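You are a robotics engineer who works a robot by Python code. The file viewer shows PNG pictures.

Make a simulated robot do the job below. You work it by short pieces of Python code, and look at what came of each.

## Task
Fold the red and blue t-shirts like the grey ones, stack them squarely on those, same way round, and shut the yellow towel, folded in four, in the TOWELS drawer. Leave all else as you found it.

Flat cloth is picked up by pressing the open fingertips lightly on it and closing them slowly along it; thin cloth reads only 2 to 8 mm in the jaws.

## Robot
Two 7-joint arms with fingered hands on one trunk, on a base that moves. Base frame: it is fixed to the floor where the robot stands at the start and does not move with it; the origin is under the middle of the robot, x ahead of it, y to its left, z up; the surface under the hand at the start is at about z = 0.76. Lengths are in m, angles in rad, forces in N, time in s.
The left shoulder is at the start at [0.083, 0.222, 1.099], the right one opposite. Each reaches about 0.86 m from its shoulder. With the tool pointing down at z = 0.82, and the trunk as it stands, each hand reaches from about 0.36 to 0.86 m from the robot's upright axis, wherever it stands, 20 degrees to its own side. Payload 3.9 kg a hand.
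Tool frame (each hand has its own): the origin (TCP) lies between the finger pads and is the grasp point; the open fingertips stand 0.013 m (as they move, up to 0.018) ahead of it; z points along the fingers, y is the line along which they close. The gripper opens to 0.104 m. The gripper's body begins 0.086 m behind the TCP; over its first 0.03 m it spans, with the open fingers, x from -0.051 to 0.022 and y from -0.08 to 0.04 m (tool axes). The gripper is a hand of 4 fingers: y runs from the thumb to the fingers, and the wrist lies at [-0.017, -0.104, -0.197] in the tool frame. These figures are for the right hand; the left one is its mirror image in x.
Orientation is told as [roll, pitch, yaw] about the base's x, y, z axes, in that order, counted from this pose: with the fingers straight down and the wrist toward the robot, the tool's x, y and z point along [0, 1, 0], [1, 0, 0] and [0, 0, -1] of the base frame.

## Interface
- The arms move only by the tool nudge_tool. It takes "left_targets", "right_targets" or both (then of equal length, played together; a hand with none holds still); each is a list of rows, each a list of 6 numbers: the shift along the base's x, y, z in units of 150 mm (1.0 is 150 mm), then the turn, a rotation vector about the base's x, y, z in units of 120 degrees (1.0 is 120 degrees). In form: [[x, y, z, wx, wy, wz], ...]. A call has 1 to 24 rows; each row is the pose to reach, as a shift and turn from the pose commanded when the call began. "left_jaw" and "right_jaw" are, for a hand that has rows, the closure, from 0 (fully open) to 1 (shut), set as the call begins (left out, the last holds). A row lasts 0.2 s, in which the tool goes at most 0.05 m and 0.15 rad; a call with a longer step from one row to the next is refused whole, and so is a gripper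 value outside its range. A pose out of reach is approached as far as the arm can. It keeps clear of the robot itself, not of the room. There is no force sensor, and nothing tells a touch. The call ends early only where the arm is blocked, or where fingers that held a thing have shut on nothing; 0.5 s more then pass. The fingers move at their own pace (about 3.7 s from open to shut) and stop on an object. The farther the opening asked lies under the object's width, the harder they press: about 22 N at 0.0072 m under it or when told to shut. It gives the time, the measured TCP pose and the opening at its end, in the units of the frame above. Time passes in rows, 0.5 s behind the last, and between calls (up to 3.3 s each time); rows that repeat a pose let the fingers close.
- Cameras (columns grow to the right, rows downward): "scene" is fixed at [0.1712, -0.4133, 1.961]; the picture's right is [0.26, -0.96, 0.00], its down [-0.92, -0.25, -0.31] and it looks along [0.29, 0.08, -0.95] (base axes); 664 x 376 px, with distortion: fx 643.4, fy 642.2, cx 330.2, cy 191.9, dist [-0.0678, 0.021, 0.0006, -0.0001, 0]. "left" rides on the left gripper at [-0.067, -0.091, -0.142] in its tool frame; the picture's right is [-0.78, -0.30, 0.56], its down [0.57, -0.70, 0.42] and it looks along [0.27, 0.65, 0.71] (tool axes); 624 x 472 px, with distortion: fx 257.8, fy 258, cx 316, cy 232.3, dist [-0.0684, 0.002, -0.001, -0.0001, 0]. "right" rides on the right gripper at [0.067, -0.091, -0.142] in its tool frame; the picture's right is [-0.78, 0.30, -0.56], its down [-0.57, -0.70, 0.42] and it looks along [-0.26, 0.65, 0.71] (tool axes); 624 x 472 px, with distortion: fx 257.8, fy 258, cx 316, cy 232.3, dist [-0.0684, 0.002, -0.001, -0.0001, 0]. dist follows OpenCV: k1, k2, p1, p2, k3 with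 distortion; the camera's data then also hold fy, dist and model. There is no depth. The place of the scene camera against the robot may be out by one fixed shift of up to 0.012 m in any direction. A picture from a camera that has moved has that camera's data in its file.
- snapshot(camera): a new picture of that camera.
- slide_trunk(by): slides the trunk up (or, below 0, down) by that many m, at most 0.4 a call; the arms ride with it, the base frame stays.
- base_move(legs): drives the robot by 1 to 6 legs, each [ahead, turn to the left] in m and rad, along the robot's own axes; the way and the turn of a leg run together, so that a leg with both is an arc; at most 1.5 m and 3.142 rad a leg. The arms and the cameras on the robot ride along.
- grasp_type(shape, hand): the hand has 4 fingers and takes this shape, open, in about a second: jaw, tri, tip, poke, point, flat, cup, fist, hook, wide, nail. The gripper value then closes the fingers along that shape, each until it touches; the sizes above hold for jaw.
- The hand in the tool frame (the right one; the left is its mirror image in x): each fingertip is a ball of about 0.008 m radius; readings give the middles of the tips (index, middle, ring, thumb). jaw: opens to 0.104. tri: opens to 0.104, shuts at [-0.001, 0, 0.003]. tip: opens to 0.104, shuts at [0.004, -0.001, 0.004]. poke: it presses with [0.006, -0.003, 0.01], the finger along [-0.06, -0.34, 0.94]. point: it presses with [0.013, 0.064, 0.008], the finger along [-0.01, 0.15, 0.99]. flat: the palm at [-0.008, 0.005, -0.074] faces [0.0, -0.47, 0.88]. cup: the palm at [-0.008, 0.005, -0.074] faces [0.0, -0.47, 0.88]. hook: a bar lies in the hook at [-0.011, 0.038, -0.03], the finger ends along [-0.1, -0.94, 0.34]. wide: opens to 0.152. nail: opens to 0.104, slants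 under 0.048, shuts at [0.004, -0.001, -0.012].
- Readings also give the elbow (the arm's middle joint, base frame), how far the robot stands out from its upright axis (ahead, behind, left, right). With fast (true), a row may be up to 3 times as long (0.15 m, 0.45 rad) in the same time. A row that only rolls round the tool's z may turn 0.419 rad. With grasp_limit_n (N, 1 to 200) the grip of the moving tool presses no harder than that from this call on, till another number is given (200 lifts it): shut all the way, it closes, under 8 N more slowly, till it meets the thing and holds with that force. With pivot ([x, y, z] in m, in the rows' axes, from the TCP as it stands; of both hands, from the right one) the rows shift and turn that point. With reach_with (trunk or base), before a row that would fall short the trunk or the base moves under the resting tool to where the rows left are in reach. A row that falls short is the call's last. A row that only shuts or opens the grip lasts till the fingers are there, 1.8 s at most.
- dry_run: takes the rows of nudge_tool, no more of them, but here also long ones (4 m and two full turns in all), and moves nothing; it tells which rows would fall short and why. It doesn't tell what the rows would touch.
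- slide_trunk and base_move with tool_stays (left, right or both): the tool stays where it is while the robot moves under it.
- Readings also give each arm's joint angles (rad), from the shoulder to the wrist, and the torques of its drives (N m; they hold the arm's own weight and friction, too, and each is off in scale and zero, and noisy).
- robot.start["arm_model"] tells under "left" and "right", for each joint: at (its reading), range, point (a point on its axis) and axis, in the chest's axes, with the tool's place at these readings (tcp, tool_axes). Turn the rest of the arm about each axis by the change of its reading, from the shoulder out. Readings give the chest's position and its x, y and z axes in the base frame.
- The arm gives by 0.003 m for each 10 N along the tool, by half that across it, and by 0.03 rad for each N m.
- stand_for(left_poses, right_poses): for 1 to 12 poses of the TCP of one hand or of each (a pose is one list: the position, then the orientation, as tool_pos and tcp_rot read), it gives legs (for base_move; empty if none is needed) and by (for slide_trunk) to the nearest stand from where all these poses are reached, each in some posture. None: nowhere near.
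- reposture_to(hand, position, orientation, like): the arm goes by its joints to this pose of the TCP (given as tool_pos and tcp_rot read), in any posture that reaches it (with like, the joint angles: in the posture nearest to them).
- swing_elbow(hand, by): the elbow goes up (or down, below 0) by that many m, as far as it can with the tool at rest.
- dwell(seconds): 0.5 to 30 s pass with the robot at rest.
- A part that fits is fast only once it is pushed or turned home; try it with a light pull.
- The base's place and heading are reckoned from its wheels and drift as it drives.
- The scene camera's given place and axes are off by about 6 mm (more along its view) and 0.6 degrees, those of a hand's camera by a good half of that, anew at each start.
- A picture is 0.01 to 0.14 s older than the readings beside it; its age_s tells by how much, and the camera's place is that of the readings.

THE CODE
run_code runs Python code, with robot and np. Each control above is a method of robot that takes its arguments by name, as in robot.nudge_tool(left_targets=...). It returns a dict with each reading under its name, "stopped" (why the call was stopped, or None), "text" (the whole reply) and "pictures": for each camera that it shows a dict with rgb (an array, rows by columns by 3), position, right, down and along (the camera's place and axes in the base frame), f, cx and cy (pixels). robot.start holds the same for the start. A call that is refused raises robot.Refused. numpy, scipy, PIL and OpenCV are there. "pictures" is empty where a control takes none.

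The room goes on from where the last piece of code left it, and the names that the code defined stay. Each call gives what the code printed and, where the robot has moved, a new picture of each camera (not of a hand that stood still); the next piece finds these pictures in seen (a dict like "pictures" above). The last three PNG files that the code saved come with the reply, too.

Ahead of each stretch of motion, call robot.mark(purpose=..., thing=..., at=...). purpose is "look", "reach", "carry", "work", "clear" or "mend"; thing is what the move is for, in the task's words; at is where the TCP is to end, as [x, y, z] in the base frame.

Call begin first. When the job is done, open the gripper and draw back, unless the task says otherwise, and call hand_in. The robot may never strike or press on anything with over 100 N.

Request:
begin()

```text
The code runs in /workdir/runs/start0.
clock: 0.0
left_tool_pos: [0.5257, -0.0329, 0.9497]
left_tcp_rot: [0.0, -0.007, 0.003]
left_width: 0.1036
left_shape: jaw
left_fingertips: [[-0.0117, 0.0595, 0.0032], [0.0108, 0.0601, 0.0041], [0.0356, 0.0604, -0.0008], [0.0001, -0.0595, 0.0011]]
left_joint angles: [0.667, -0.155, -0.56, 1.885, -0.209, -1.988, 0.67]
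left_joint torques: [9.47, -4.0, 0.63, 7.17, -1.02, 0.5, 0.01]
left_elbow: [0.2588, 0.141, 0.882]
right_tool_pos: [0.4231, -0.46, 0.9634]
right_tcp_rot: [-0.005, -0.004, 0.007]
right_width: 0.1036
right_shape: jaw
right_fingertips: [[0.0121, 0.0586, 0.0034], [-0.0109, 0.06, 0.0037], [-0.0355, 0.059, -0.0003], [-0.0003, -0.0604, 0.0011]]
right_joint angles: [-0.353, 1.066, 0.716, 2.3, 1.223, -1.492, 0.271]
right_joint torques: [4.26, 10.22, 6.72, 1.48, -0.92, 0.73, 0.14]
right_elbow: [0.017, -0.4839, 0.977]
trunk travel left (down, up): [-0.548, 0.392]
robot x, y, heading: [0.0015, -0.0005, 0.004]
stands out: [0.6, 0.24, 0.3, 0.55]
chest position: [0.0002, 0.0001, 1.0948]
chest axes: [[1.0, 0.0, -0.0001], [0.0, 1.0, 0.0002], [0.0001, -0.0002, 1.0]]
at 0 s; pictures: scene, right, left
```

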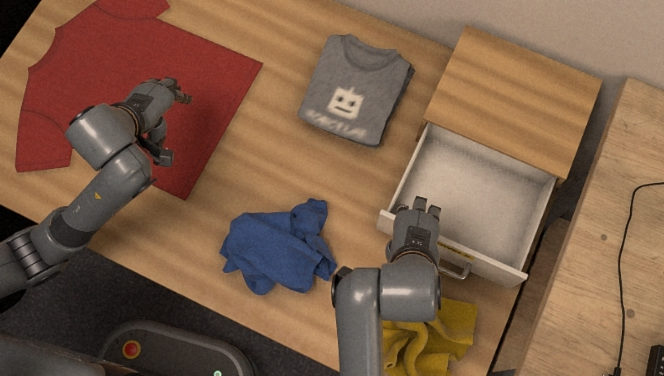

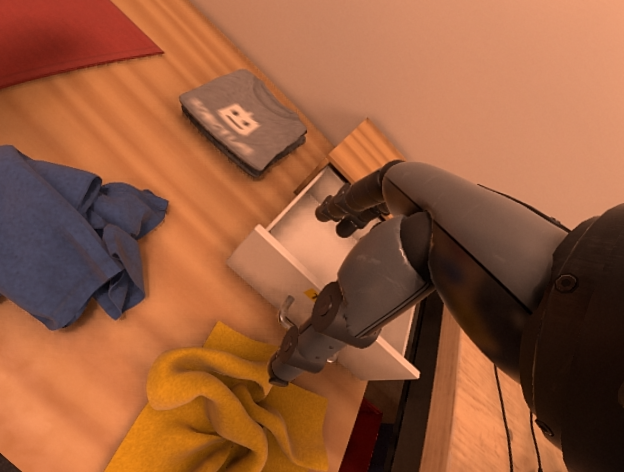

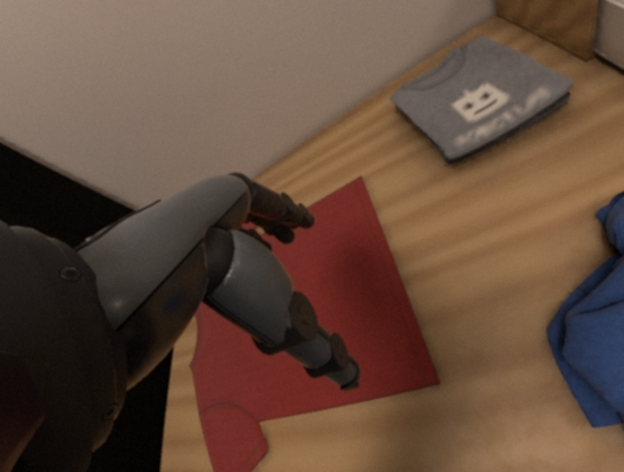

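```python
import cv2, json
from PIL import Image
print(robot.start.keys())
print(robot.start['text'] if 'text' in robot.start else '')
P=robot.start['pictures']
for k,v in P.items():
    print(k,{kk:(vv if kk!='rgb' else vv.shape) for kk,vv in v.items()})
print(robot.start['arm_model'])
im=P['scene']['rgb']
Image.fromarray(im).resize((1992,1128),Image.LANCZOS).save('s0.png')
```

```text
dict_keys(['stopped', 'text', 'clock', 'left_tool_pos', 'left_tcp_rot', 'left_width', 'left_shape', 'left_fingertips', 'left_joint angles', 'left_joint torques', 'left_elbow', 'right_tool_pos', 'right_tcp_rot', 'right_width', 'right_shape', 'right_fingertips', 'right_joint angles', 'right_joint torques', 'right_elbow', 'trunk travel left (down, up)', 'robot x, y, heading', 'stands out', 'chest position', 'chest axes', 'pictures', 'arm_model'])
clock: 0.0
left_tool_pos: [0.5257, -0.0329, 0.9497]
left_tcp_rot: [0.0, -0.007, 0.003]
left_width: 0.1036
left_shape: jaw
left_fingertips: [[-0.0117, 0.0595, 0.0032], [0.0108, 0.0601, 0.0041], [0.0356, 0.0604, -0.0008], [0.0001, -0.0595, 0.0011]]
left_joint angles: [0.667, -0.155, -0.56, 1.885, -0.209, -1.988, 0.67]
left_joint torques: [9.47, -4.0, 0.63, 7.17, -1.02, 0.5, 0.01]
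left_elbow: [0.2588, 0.141, 0.882]
right_tool_pos: [0.4231, -0.46, 0.9634]
right_tcp_rot: [-0.005, -0.004, 0.007]
right_width: 0.1036
right_shape: jaw
right_fingertips: [[0.0121, 0.0586, 0.0034], [-0.0109, 0.06, 0.0037], [-0.0355, 0.059, -0.0003], [-0.0003, -0.0604, 0.0011]]
right_joint angles: [-0.353, 1.066, 0.716, 2.3, 1.223, -1.492, 0.271]
right_joint torques: [4.26, 10.22, 6.72, 1.48, -0.92, 0.73, 0.14]
right_elbow: [0.017, -0.4839, 0.977]
trunk travel left (down, up): [-0.548, 0.392]
robot x, y, heading: [0.0015, -0.0005, 0.004]
stands out: [0.6, 0.24, 0.3, 0.55]
chest position: [0.0002, 0.0001, 1.0948]
chest axes: [[1.0, 0.0, -0.0001], [0.0, 1.0, 0.0002], [0.0001, -0.0002, 1.0]]
scene {'position': array([ 0.1712, -0.4133,  1.961 ]), 'right': array([ 0.2631, -0.9648,  0.    ]), 'down': array([-0.9186, -0.2505, -0.3058]), 'along': array([ 0.295 ,  0.0804, -0.9521]), 'f': 643.4, 'cx': 330.2, 'cy': 191.9, 'fy': 642.2, 'dist': array([-0.0678,  0.021 ,  0.0006, -0.0001,  0.    ]), 'model': 'radial', 'age_s': 0.112, 'rgb': (376, 664, 3)}
right {'position': array([ 0.3313, -0.3924,  1.1047]), 'right': array([ 0.3   , -0.7714,  0.5613]), 'down': array([-0.6955, -0.5796, -0.4247]), 'along': array([ 0.6529, -0.2629, -0.7103]), 'f': 257.8, 'cx': 316.0, 'cy': 232.3, 'fy': 258.0, 'dist': array([-0.0684,  0.002 , -0.001 , -0.0001,  0.    ]), 'model': 'radial', 'age_s': 0.014, 'rgb': (472, 624, 3)}
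left {'position': array([ 0.434 , -0.1002,  1.0915]), 'right': array([-0.2892, -0.7766, -0.5597]), 'down': array([-0.7001,  0.5704, -0.4296]), 'along': array([ 0.6529,  0.2676, -0.7086]), 'f': 257.8, 'cx': 316.0, 'cy': 232.3, 'fy': 258.0, 'dist': array([-0.0684,  0.002 , -0.001 , -0.0001,  0.    ]), 'model': 'radial', 'age_s': 0.038, 'rgb': (472, 624, 3)}
{'left': {'at': [0.66602, -0.15603, -0.56112, 1.8853, -0.20996, -1.98845, 0.67108], 'range': [[-1.15192, 2.96706], [-0.40143, 2.56563], [-2.56563, 2.56563], [0.03491, 2.51327], [-2.86234, 2.86234], [-2.00713, 2.00713], [-3.00197, 3.00197]], 'point': [[0.0699, 0.1537, 0.0], [0.0826, 0.222, 0.0042], [0.1307, 0.2035, -0.0656], [0.2585, 0.1408, -0.2125], [0.3143, 0.0668, -0.1477], [0.4196, -0.0163, 0.0511], [0.453, -0.0162, 0.0074]], 'axis': [[0.0, -0.9554, -0.2953], [0.7862, -0.1825, 0.5904], [-0.5548, 0.2122, 0.8044], [-0.6487, -0.7158, -0.2586], [-0.3237, 0.567, -0.7574], [-0.4909, -0.785, -0.3779], [-0.608, -0.0019, 0.794]], 'slides': [False, False, False, False, False, False, False], 'tcp': [0.5256, -0.0328, -0.1446], 'tool_axes': [[-0.0035, 1.0, -0.0002], [1.0, 0.0035, 0.0077], [0.0077, -0.0002, -1.0]]}, 'right': {'at': [-0.35221, 1.06605, 0.71611, 2.30104, 1.22348, -1.49278, 0.27105], 'range': [[-1.15192, 2.96706], [-0.40143, 2.56563], [-2.56563, 2.56563], [0.03491, 2.51327], [-2.86234, 2.86234], [-2.00713, 2.00713], [-3.00197, 3.00197]], 'point': [[0.0699, -0.1533, 0.0001], [0.0628, -0.2225, 0.0013], [0.0412, -0.2973, -0.037], [0.0167, -0.4838, -0.1173], [0.1167, -0.4809, -0.0647], [0.318, -0.4763, 0.0654], [0.3513, -0.4763, 0.0216]], 'axis': [[0.0, -0.9553, 0.2957], [-0.9386, 0.102, 0.3295], [-0.2486, -0.8623, -0.4412], [-0.4358, -0.3072, 0.846], [0.8102, 0.2754, 0.5174], [0.2202, -0.9611, 0.1667], [0.6047, 0.0004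, -0.7964]], 'slides': [False, False, False, False, False, False, False], 'tcp': [0.4231, -0.4597, -0.1308], 'tool_axes': [[-0.0072, 1.0, -0.005], [1.0, 0.0072, 0.0037], [0.0037, -0.005, -1.0]]}}
at 0 s; pictures: s0.png
```

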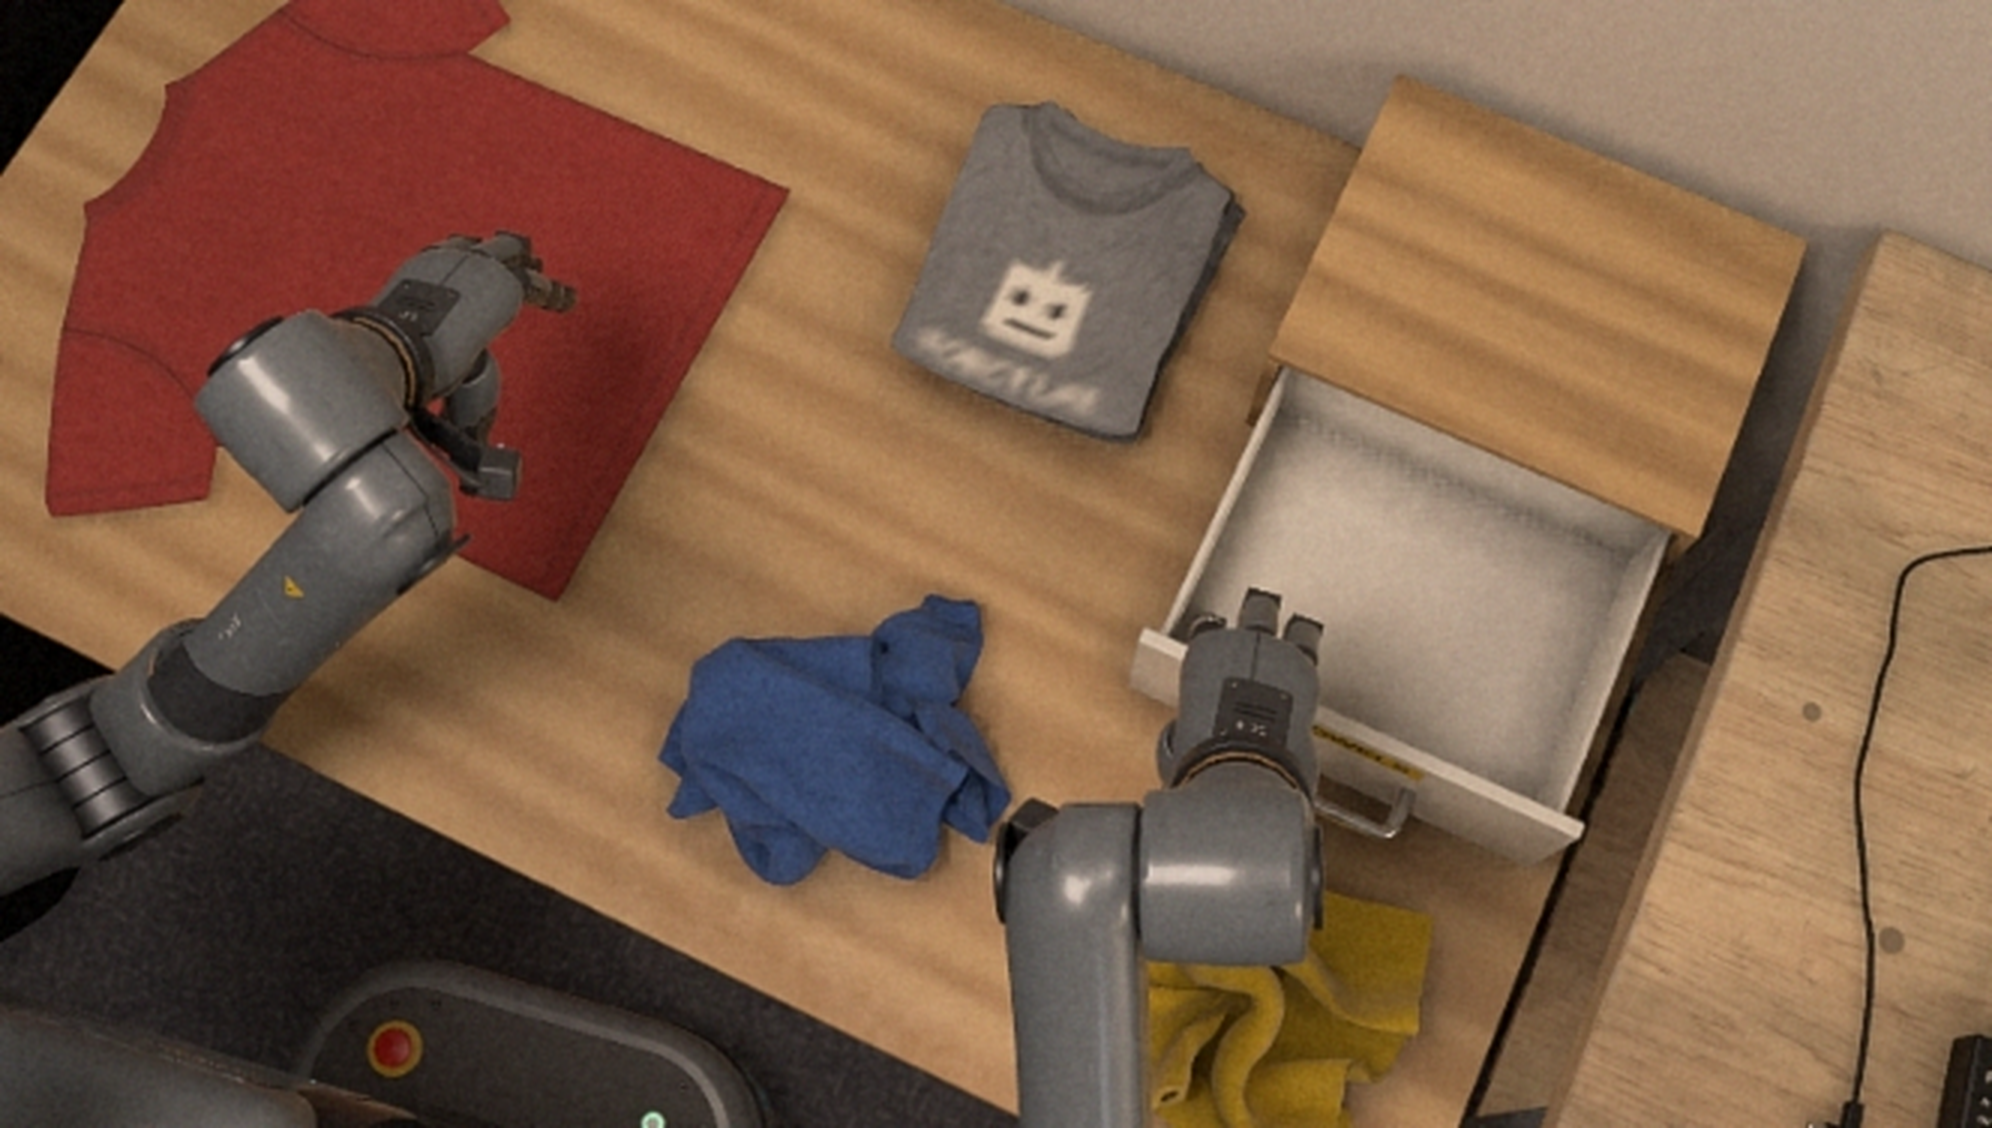

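```python
from PIL import ImageDraw
ZT=0.76
def proj(cam,pts):
    pts=np.asarray(pts,float); d=pts-cam['position']
    x=d@cam['right'];y=d@cam['down'];z=d@cam['along']
    z=np.where(z<1e-3,np.nan,z)
    x=x/z;y=y/z
    k1,k2,p1,p2,k3=cam['dist']; r2=x*x+y*y
    r2c=np.where(r2>3.2,np.nan,r2)
    f=1+k1*r2c+k2*r2**2+k3*r2**3
    xd=x*f+2*p1*x*y+p2*(r2+2*x*x); yd=y*f+p1*(r2+2*y*y)+2*p2*x*y
    return np.stack([cam['f']*xd+cam['cx'],cam['fy']*yd+cam['cy']],-1)
def ray(cam,u,v):
    K=np.array([[cam['f'],0,cam['cx']],[0,cam['fy'],cam['cy']],[0,0,1]])
    p=cv2.undistortPointsIter(np.array([[[u,v]]],float),K,np.array(cam['dist']),None,None,(3,100,1e-9))[0,0]
    d=p[0]*cam['right']+p[1]*cam['down']+cam['along']
    return d/np.linalg.norm(d)
def bp(cam,u,v,z=None):
    z=ZT if z is None else z
    d=ray(cam,u,v); t=(z-cam['position'][2])/d[2]
    return cam['position']+t*d
def tri(obs):
    A=np.zeros((3,3));b=np.zeros(3)
    for cam,u,v in obs:
        d=ray(cam,u,v);M=np.eye(3)-np.outer(d,d);A+=M;b+=M@cam['position']
    p=np.linalg.solve(A,b)
    return p,[np.round(proj(c,p)-np.array([u,v]),1) for c,u,v in obs]
def ortho(cam,xr=(0.2,1.0),yr=(-0.8,0.6),z=None,s=1000,fn=None,grid=0.05,gain=1.0,pts=None):
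    z=ZT if z is None else z
    H=int((xr[1]-xr[0])*s);W=int((yr[1]-yr[0])*s)
    X=xr[1]-(np.arange(H)+.5)/s;Y=yr[1]-(np.arange(W)+.5)/s
    XX,YY=np.meshgrid(X,Y,indexing='ij')
    uv=proj(cam,np.stack([XX,YY,np.full_like(XX,z)],-1))
    uv=np.nan_to_num(uv,nan=-100).astype(np.float32)
    o=cv2.remap(cam['rgb'],uv[...,0],uv[...,1],cv2.INTER_CUBIC)
    o=np.clip(o.astype(float)*gain,0,255).astype(np.uint8)
    I=Image.fromarray(o);D=ImageDraw.Draw(I,'RGBA')
    if grid:
        for x in np.arange(np.ceil(xr[0]/grid-1e-6)*grid,xr[1],grid):
            r=(xr[1]-x)*s;D.line([(0,r),(W,r)],fill=(255,255,255,45));D.text((2,r-11),'%.2f'%x,fill=(0,255,255,255))
        for y in np.arange(np.ceil(yr[0]/grid-1e-6)*grid,yr[1],grid):
            c=(yr[1]-y)*s;D.line([(c,0),(c,H)],fill=(255,255,255,45));D.text((c+2,2),'%.2f'%y,fill=(0,255,255,255))
    if pts is not None:
        for p in pts:
            c=(yr[1]-p[1])*s;r=(xr[1]-p[0])*s;D.ellipse([c-3,r-3,c+3,r+3],outline=(0,255,0,255))
    if fn:I.save(fn)
    return I
ortho(P['scene'],xr=(0.1,1.05),yr=(-0.9,0.6),s=1200,fn='o.png')
ortho(P['left'],xr=(0.1,1.05),yr=(-0.9,0.6),s=1200,fn='ol.png',gain=1.3)
ortho(P['right'],xr=(0.1,1.05),yr=(-0.9,0.6),s=1200,fn='or.png')
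```

```text
at 0 s; pictures: o.png, ol.png, or.png
```

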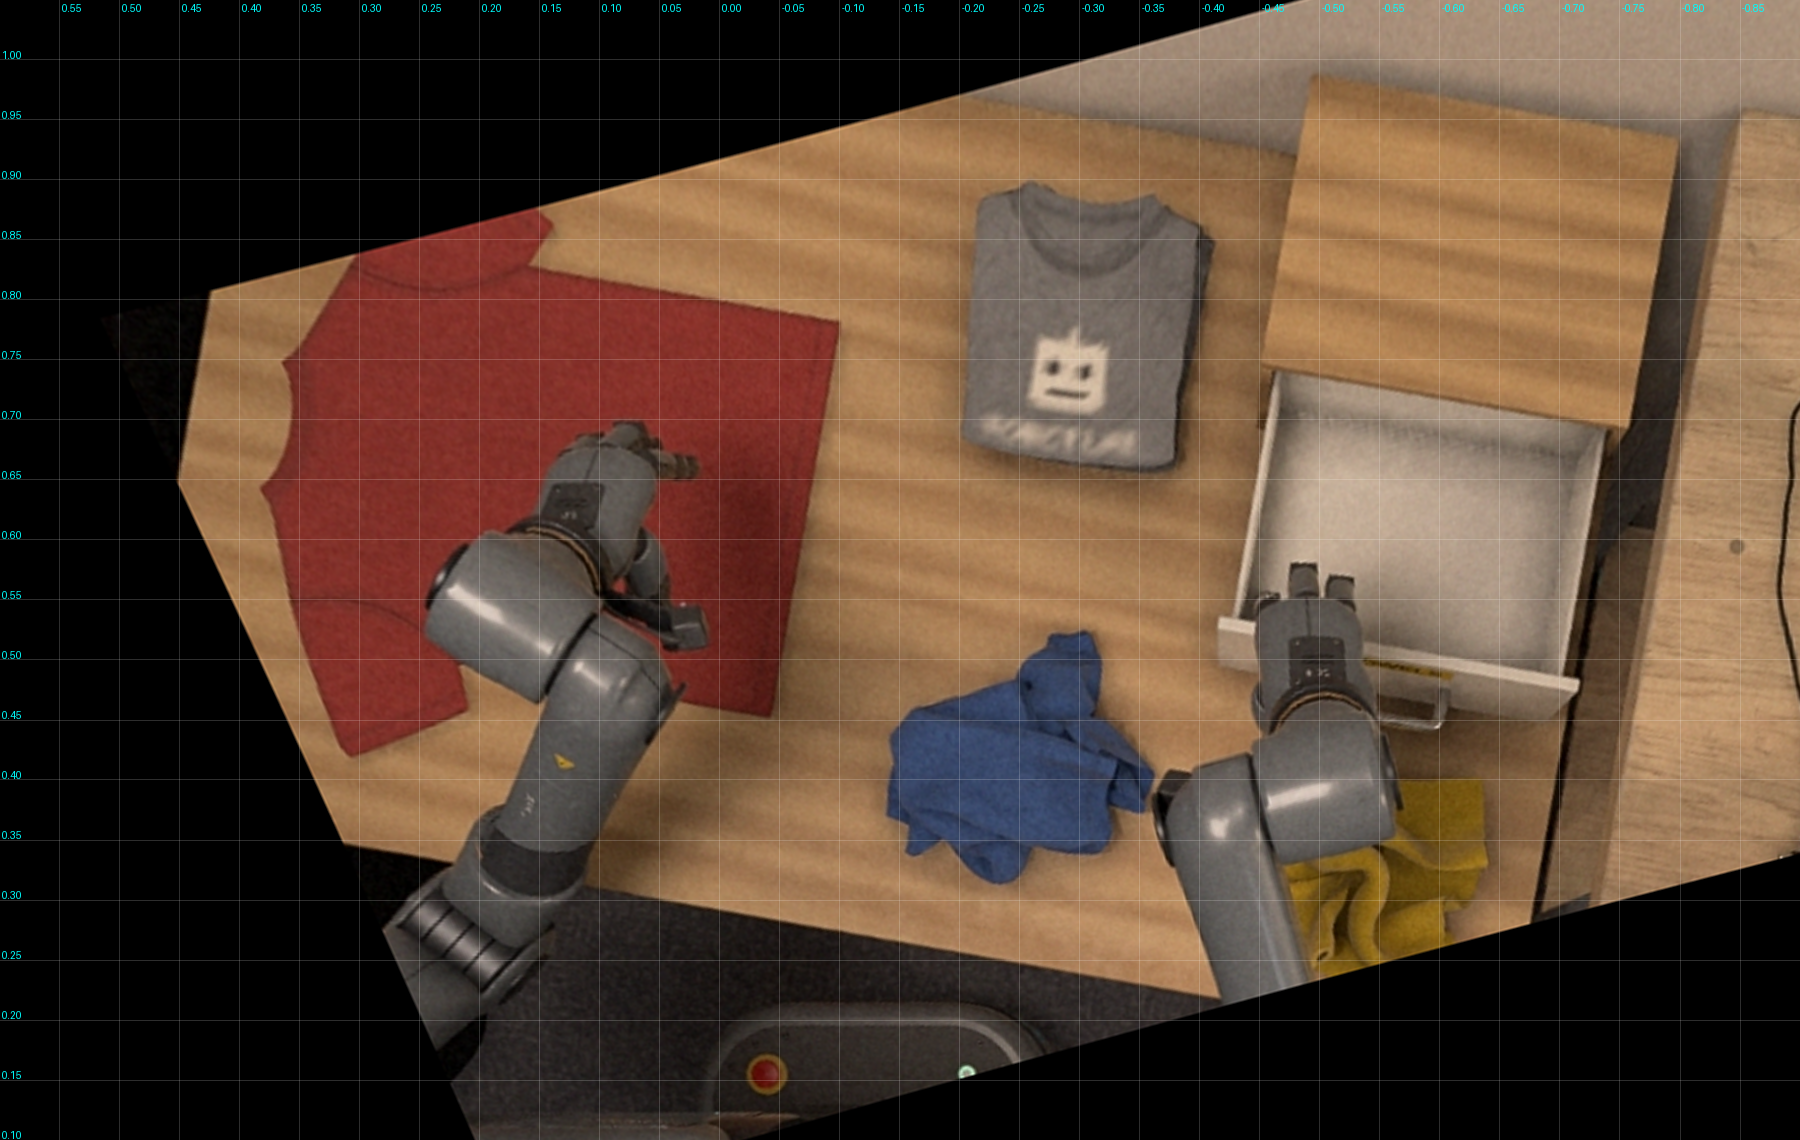

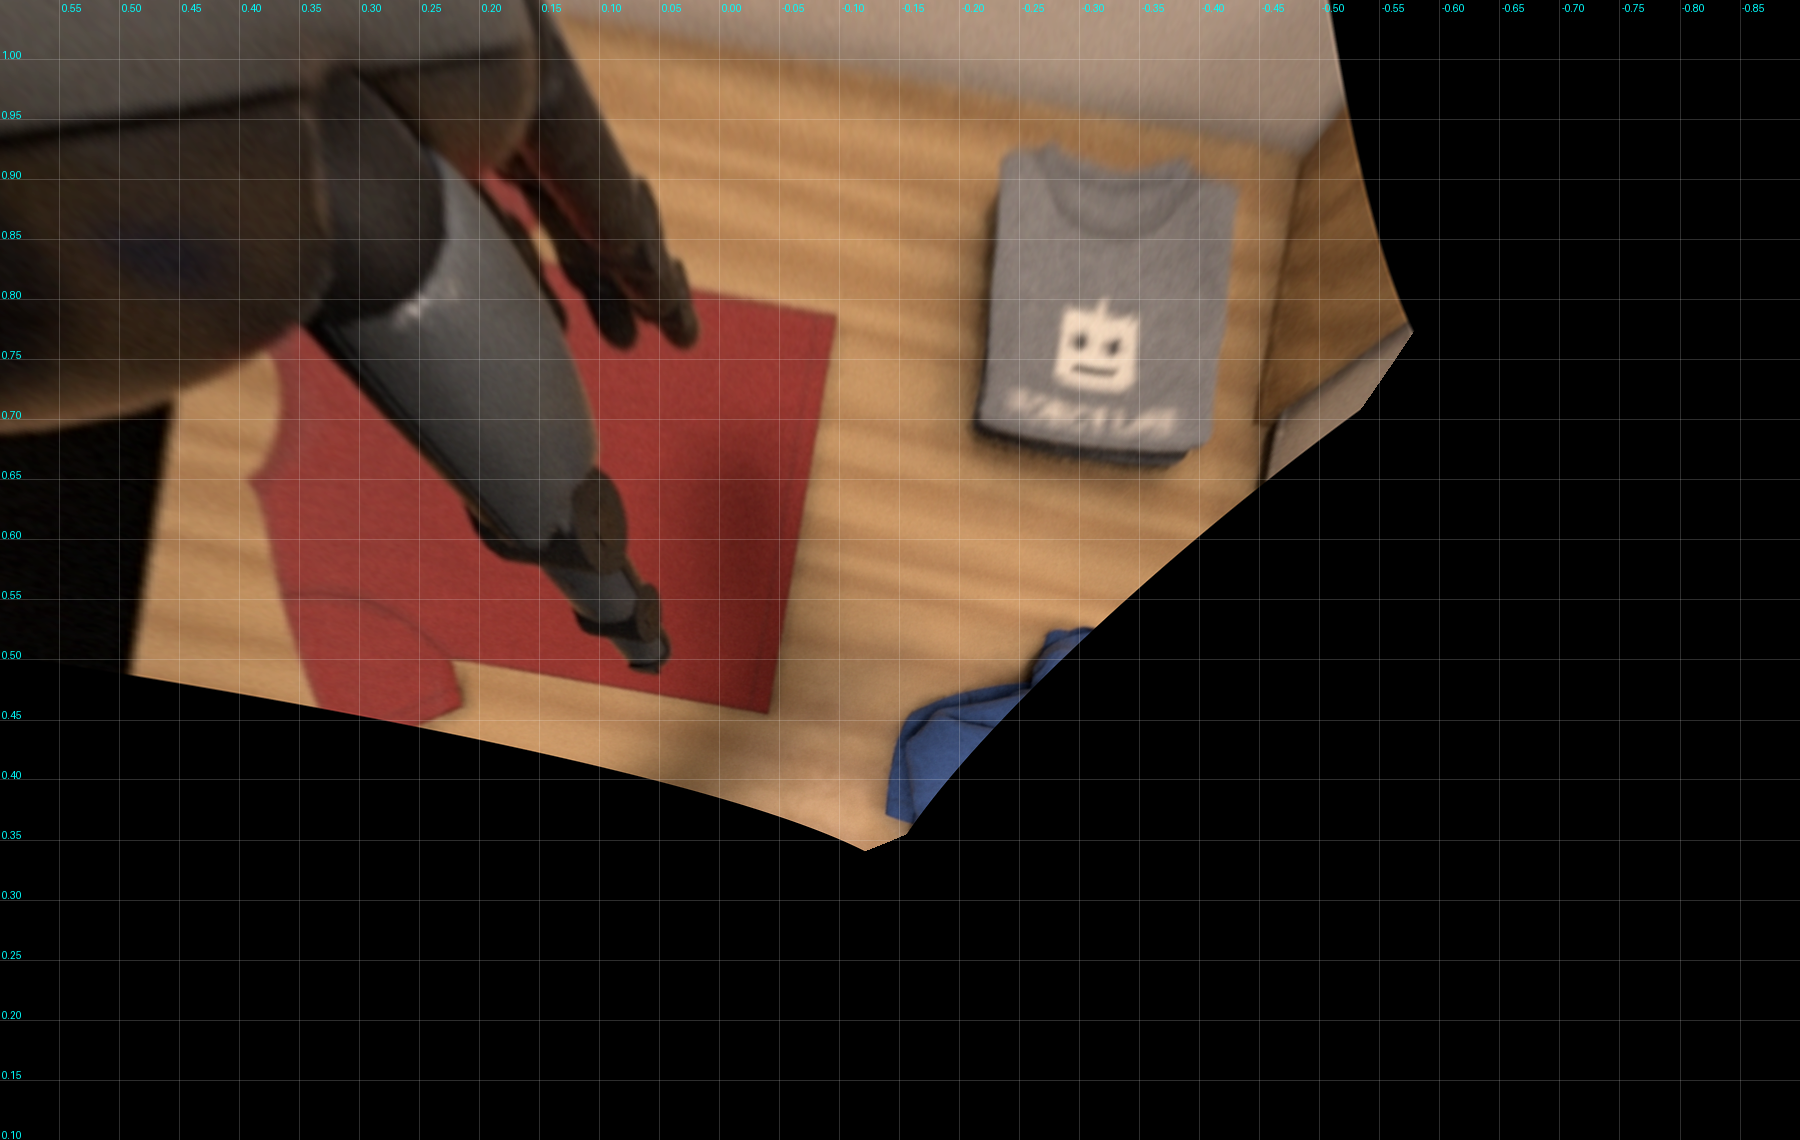

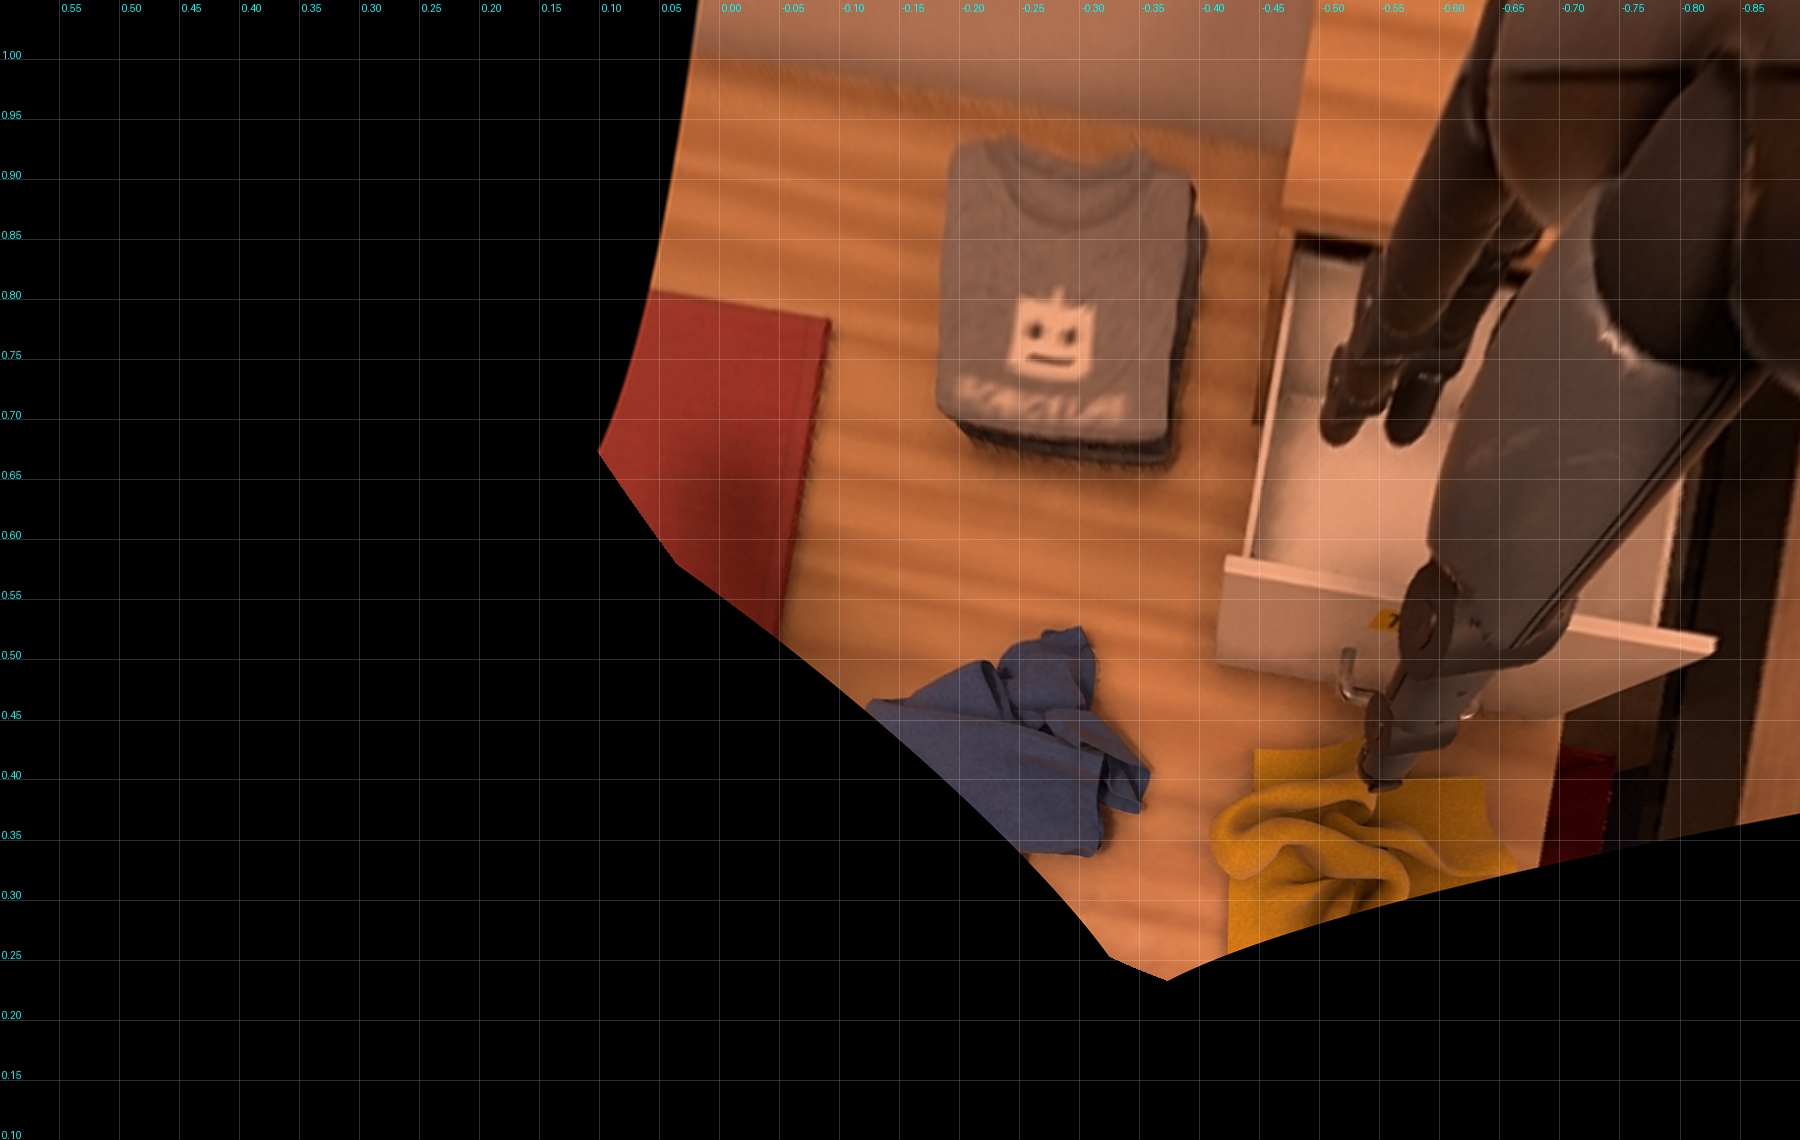

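```python
from scipy.spatial.transform import Rotation as Rot
def crop(cam,box,k,fn,gain=1.0):
    I=Image.fromarray(np.clip(cam['rgb']*float(gain),0,255).astype(np.uint8)).crop(box); I=I.resize((I.width*k,I.height*k),Image.BICUBIC)
    D=ImageDraw.Draw(I,'RGBA')
    for u in range((box[0]//20+1)*20,box[2],20):
        D.line([((u+.5-box[0])*k,0),((u+.5-box[0])*k,8)],fill=(0,255,255,255));D.text(((u+.5-box[0])*k+2,8),str(u),fill=(0,255,255,255))
    for v in range((box[1]//20+1)*20,box[3],20):
        D.line([(0,(v+.5-box[1])*k),(8,(v+.5-box[1])*k)],fill=(0,255,255,255));D.text((10,(v+.5-box[1])*k-5),str(v),fill=(0,255,255,255))
    if fn:I.save(fn)
    return I
# find stack-top height by photo-consistency of the print
def gray(I): 
    g=np.asarray(I).astype(float).mean(-1); return (g-g.mean())/g.std()
for z in np.arange(0.77,0.805,0.004):
    g=[gray(ortho(P[c],xr=(0.68,0.79),yr=(-0.34,-0.24),z=z,s=1000,grid=0)) for c in ('scene','left','right')]
    print(round(z,3),[round((g[i]*g[j]).mean(),2) for i,j in((0,1),(0,2),(1,2))])
crop(P['right'],(0,120,190,350),6,'c1.png',1.4)
crop(P['scene'],(200,180,360,310),8,'c2.png',1.5)
crop(P['right'],(160,50,330,200),7,'c3.png',1.2)
```

```text
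0.77 [np.float64(0.07), np.float64(0.05), np.float64(0.19)]
0.774 [np.float64(0.12), np.float64(0.08), np.float64(0.26)]
0.778 [np.float64(0.22), np.float64(0.12), np.float64(0.32)]
0.782 [np.float64(0.37), np.float64(0.18), np.float64(0.39)]
0.786 [np.float64(0.56), np.float64(0.31), np.float64(0.5)]
0.79 [np.float64(0.74), np.float64(0.51), np.float64(0.68)]
0.794 [np.float64(0.83), np.float64(0.72), np.float64(0.88)]
0.798 [np.float64(0.81), np.float64(0.82), np.float64(0.94)]
0.802 [np.float64(0.68), np.float64(0.76), np.float64(0.8)]
at 0 s; pictures: c1.png, c2.png, c3.png
```

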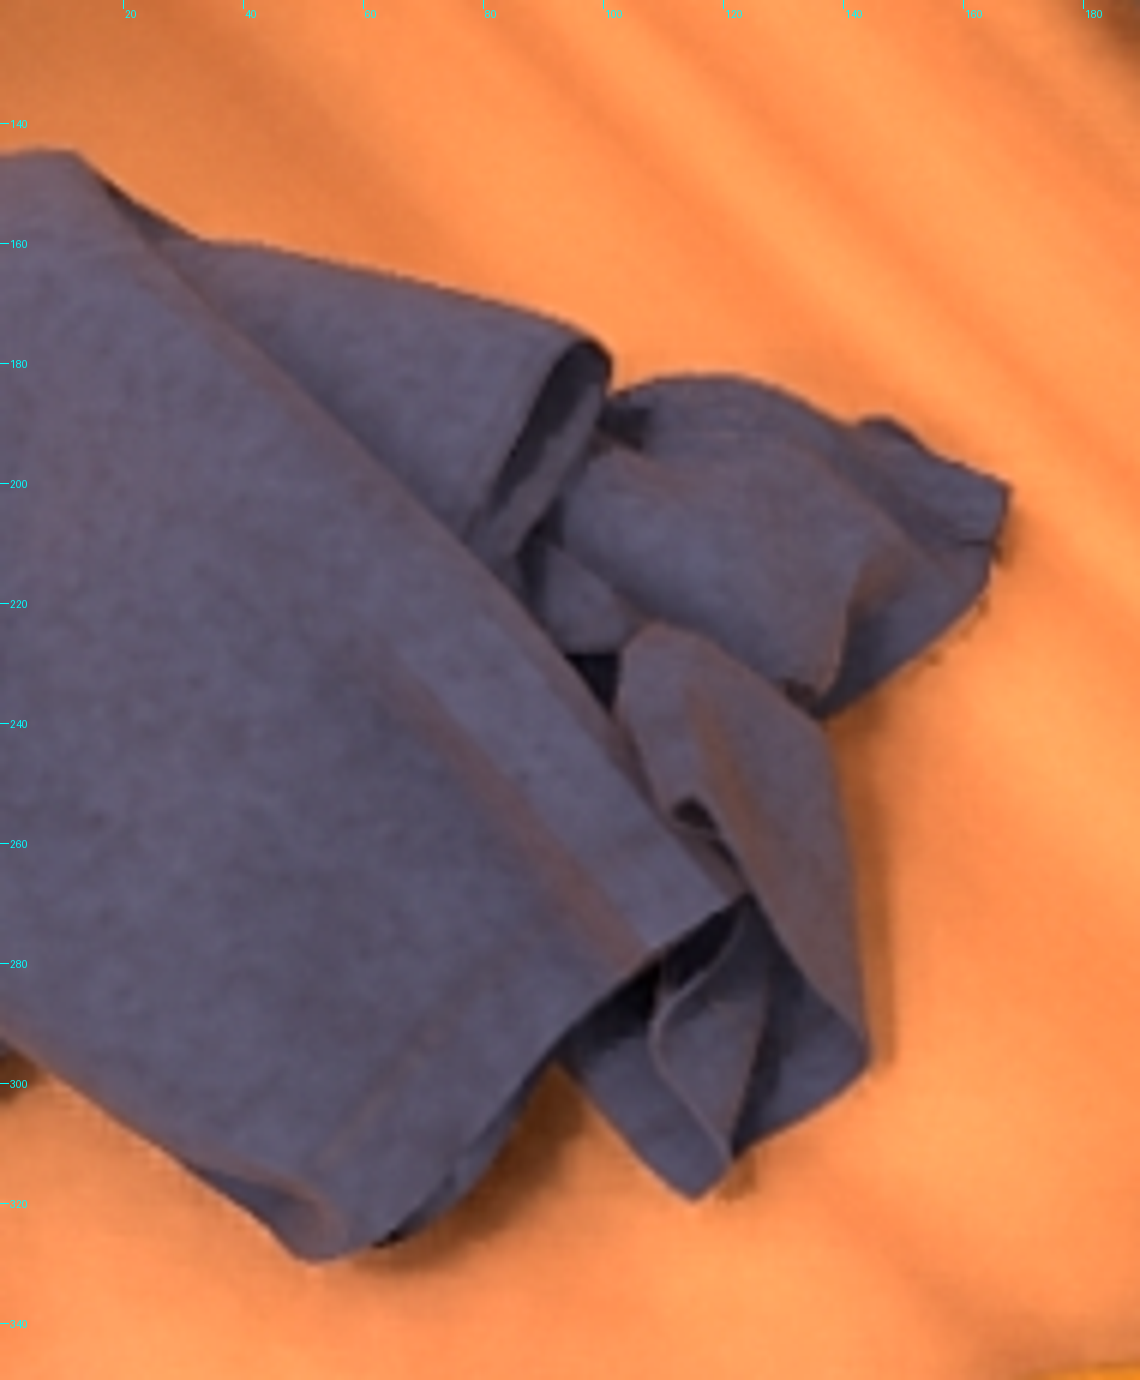

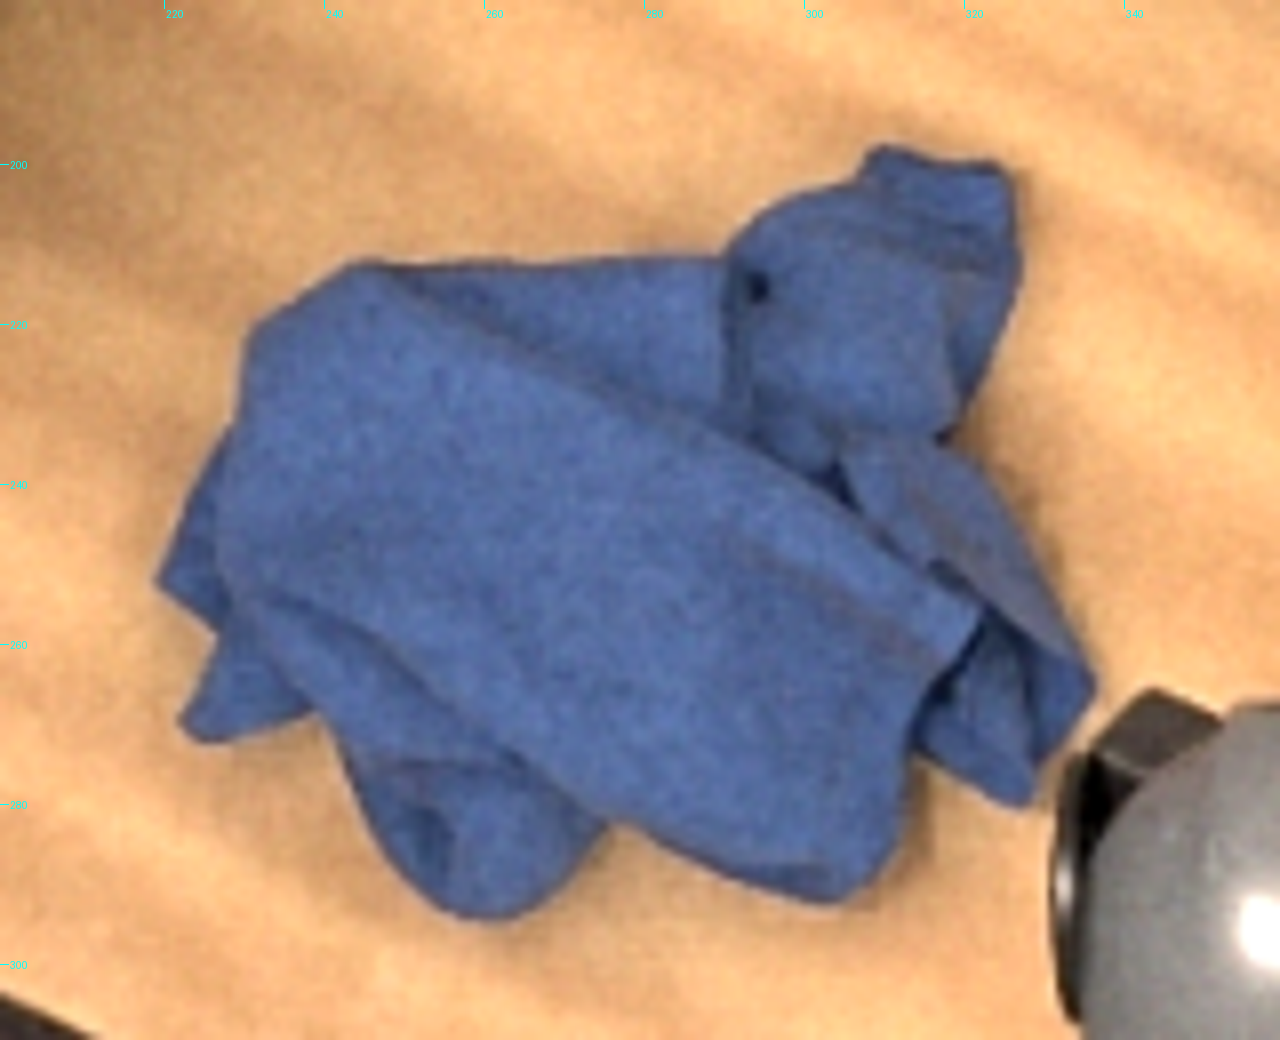

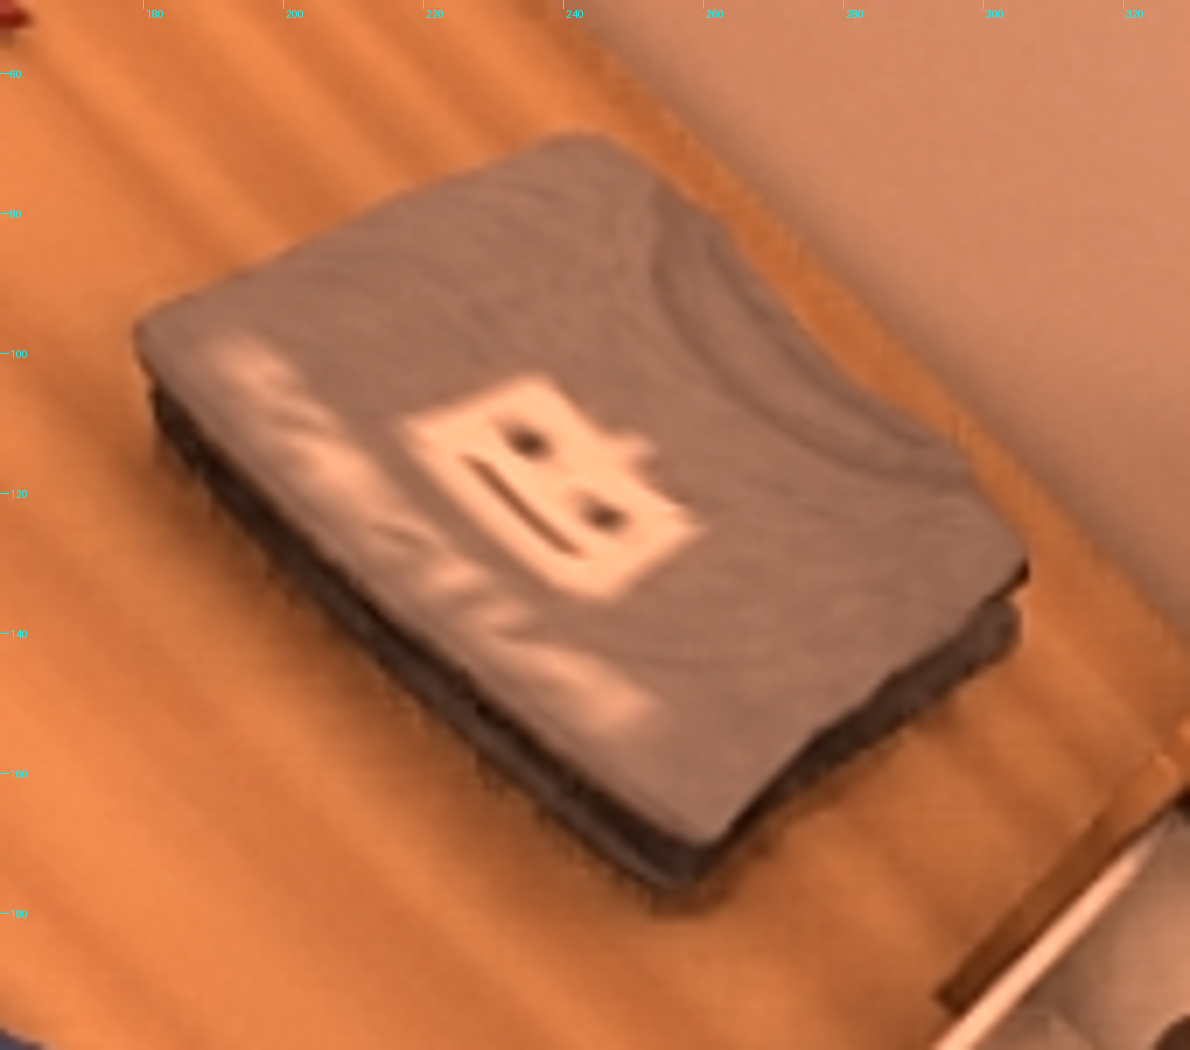

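```python
TH=np.radians(-10.1)
RT=Rot.from_euler('z',TH).as_matrix()   # table axes -> base axes
def T2B(p): return np.asarray(p,float)@RT.T
def B2T(p): return np.asarray(p,float)@RT
def camT(cam):
    c=dict(cam)
    for k in('position','right','down','along'): c[k]=B2T(cam[k])
    return c
S0=camT(P['scene']);L0=camT(P['left']);R0c=camT(P['right'])
ortho(S0,xr=(0.25,1.02),yr=(-0.05,0.62),s=1600,fn='o.png',gain=1.3)
A=[ortho(c,xr=(0.65,0.98),yr=(-0.31,-0.01),z=0.797,s=2000,gain=1.3,grid=0.02) for c in (S0,L0,R0c)]
Image.fromarray(np.hstack([np.asarray(a) for a in A])).save('st.png')
AM=robot.start['arm_model']
RD=np.array([[0,1,0],[1,0,0],[0,0,-1.]]).T
def fk(side,q):
    m=AM[side];R=np.eye(3);t=np.zeros(3);pts=[];axs=[]
    for i in range(7):
        p=np.array(m['point'][i]);a=np.array(m['axis'][i]);a=a/np.linalg.norm(a)
        pts.append(R@p+t);axs.append(R@a)
        Ri=Rot.from_rotvec(a*(q[i]-m['at'][i])).as_matrix()
        t=t+R@(p-Ri@p);R=R@Ri
    return R@np.array(m['tcp'])+t,R@np.array(m['tool_axes']).T,np.array(pts),np.array(axs)
def ik(side,p,Rg,q0,it=80):
    q=np.array(q0,float);rg=np.array(AM[side]['range']);lo=rg[:,0]+.03;hi=rg[:,1]-.03
    for k in range(it):
        t,R,pts,axs=fk(side,q)
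        e=np.r_[p-t,0.25*Rot.from_matrix(Rg@R.T).as_rotvec()]
        if np.linalg.norm(e)<3e-4:break
        J=np.vstack([np.cross(axs,t-pts).T,0.25*axs.T]);w=np.ones(7)
        for _ in range(3):
            Jw=J*w;dq=Jw.T@np.linalg.solve(Jw@Jw.T+1e-4*np.eye(6),e)
            bad=((q>=hi-1e-6)&(dq>0))|((q<=lo+1e-6)&(dq<0))
            if not bad.any():break
            w[bad]=0
        q=np.clip(q+dq*min(1,0.3/(np.abs(dq).max()+1e-9)),lo,hi)
    return q,np.linalg.norm(e),pts
for s in('left','right'):
    t,R,pts,axs=fk(s,AM[s]['at']);print(np.round(pts,3),np.linalg.norm(pts[3]-pts[1]),np.linalg.norm(pts[5]-pts[3]))
    q=np.array(AM[s]['at']);
    for e in (0.035,0.3,0.5,0.8):
        q[3]=e;t,R,pts,axs=fk(s,q);print(e,np.linalg.norm(pts[5]-pts[1]))
```

```text
[[ 0.07   0.154  0.   ]
 [ 0.083  0.222  0.004]
 [ 0.131  0.204 -0.066]
 [ 0.258  0.141 -0.212]
 [ 0.314  0.067 -0.148]
 [ 0.42  -0.016  0.051]
 [ 0.453 -0.016  0.007]] 0.29067703727676875 0.3465812747394181
0.035 0.6337696794609813
0.3 0.6331394678868183
0.5 0.6254207048132733
0.8 0.6023600740529459
[[ 0.07  -0.153  0.   ]
 [ 0.063 -0.222  0.001]
 [ 0.041 -0.297 -0.037]
 [ 0.017 -0.484 -0.117]
 [ 0.117 -0.481 -0.065]
 [ 0.318 -0.476  0.065]
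 [ 0.351 -0.476  0.022]] 0.29063526971102455 0.3524446481364131
0.035 0.6346953843775088
0.3 0.6425623414723024
0.5 0.6411169595798356
0.8 0.6270837100555304
at 0 s; pictures: o.png, st.png
```

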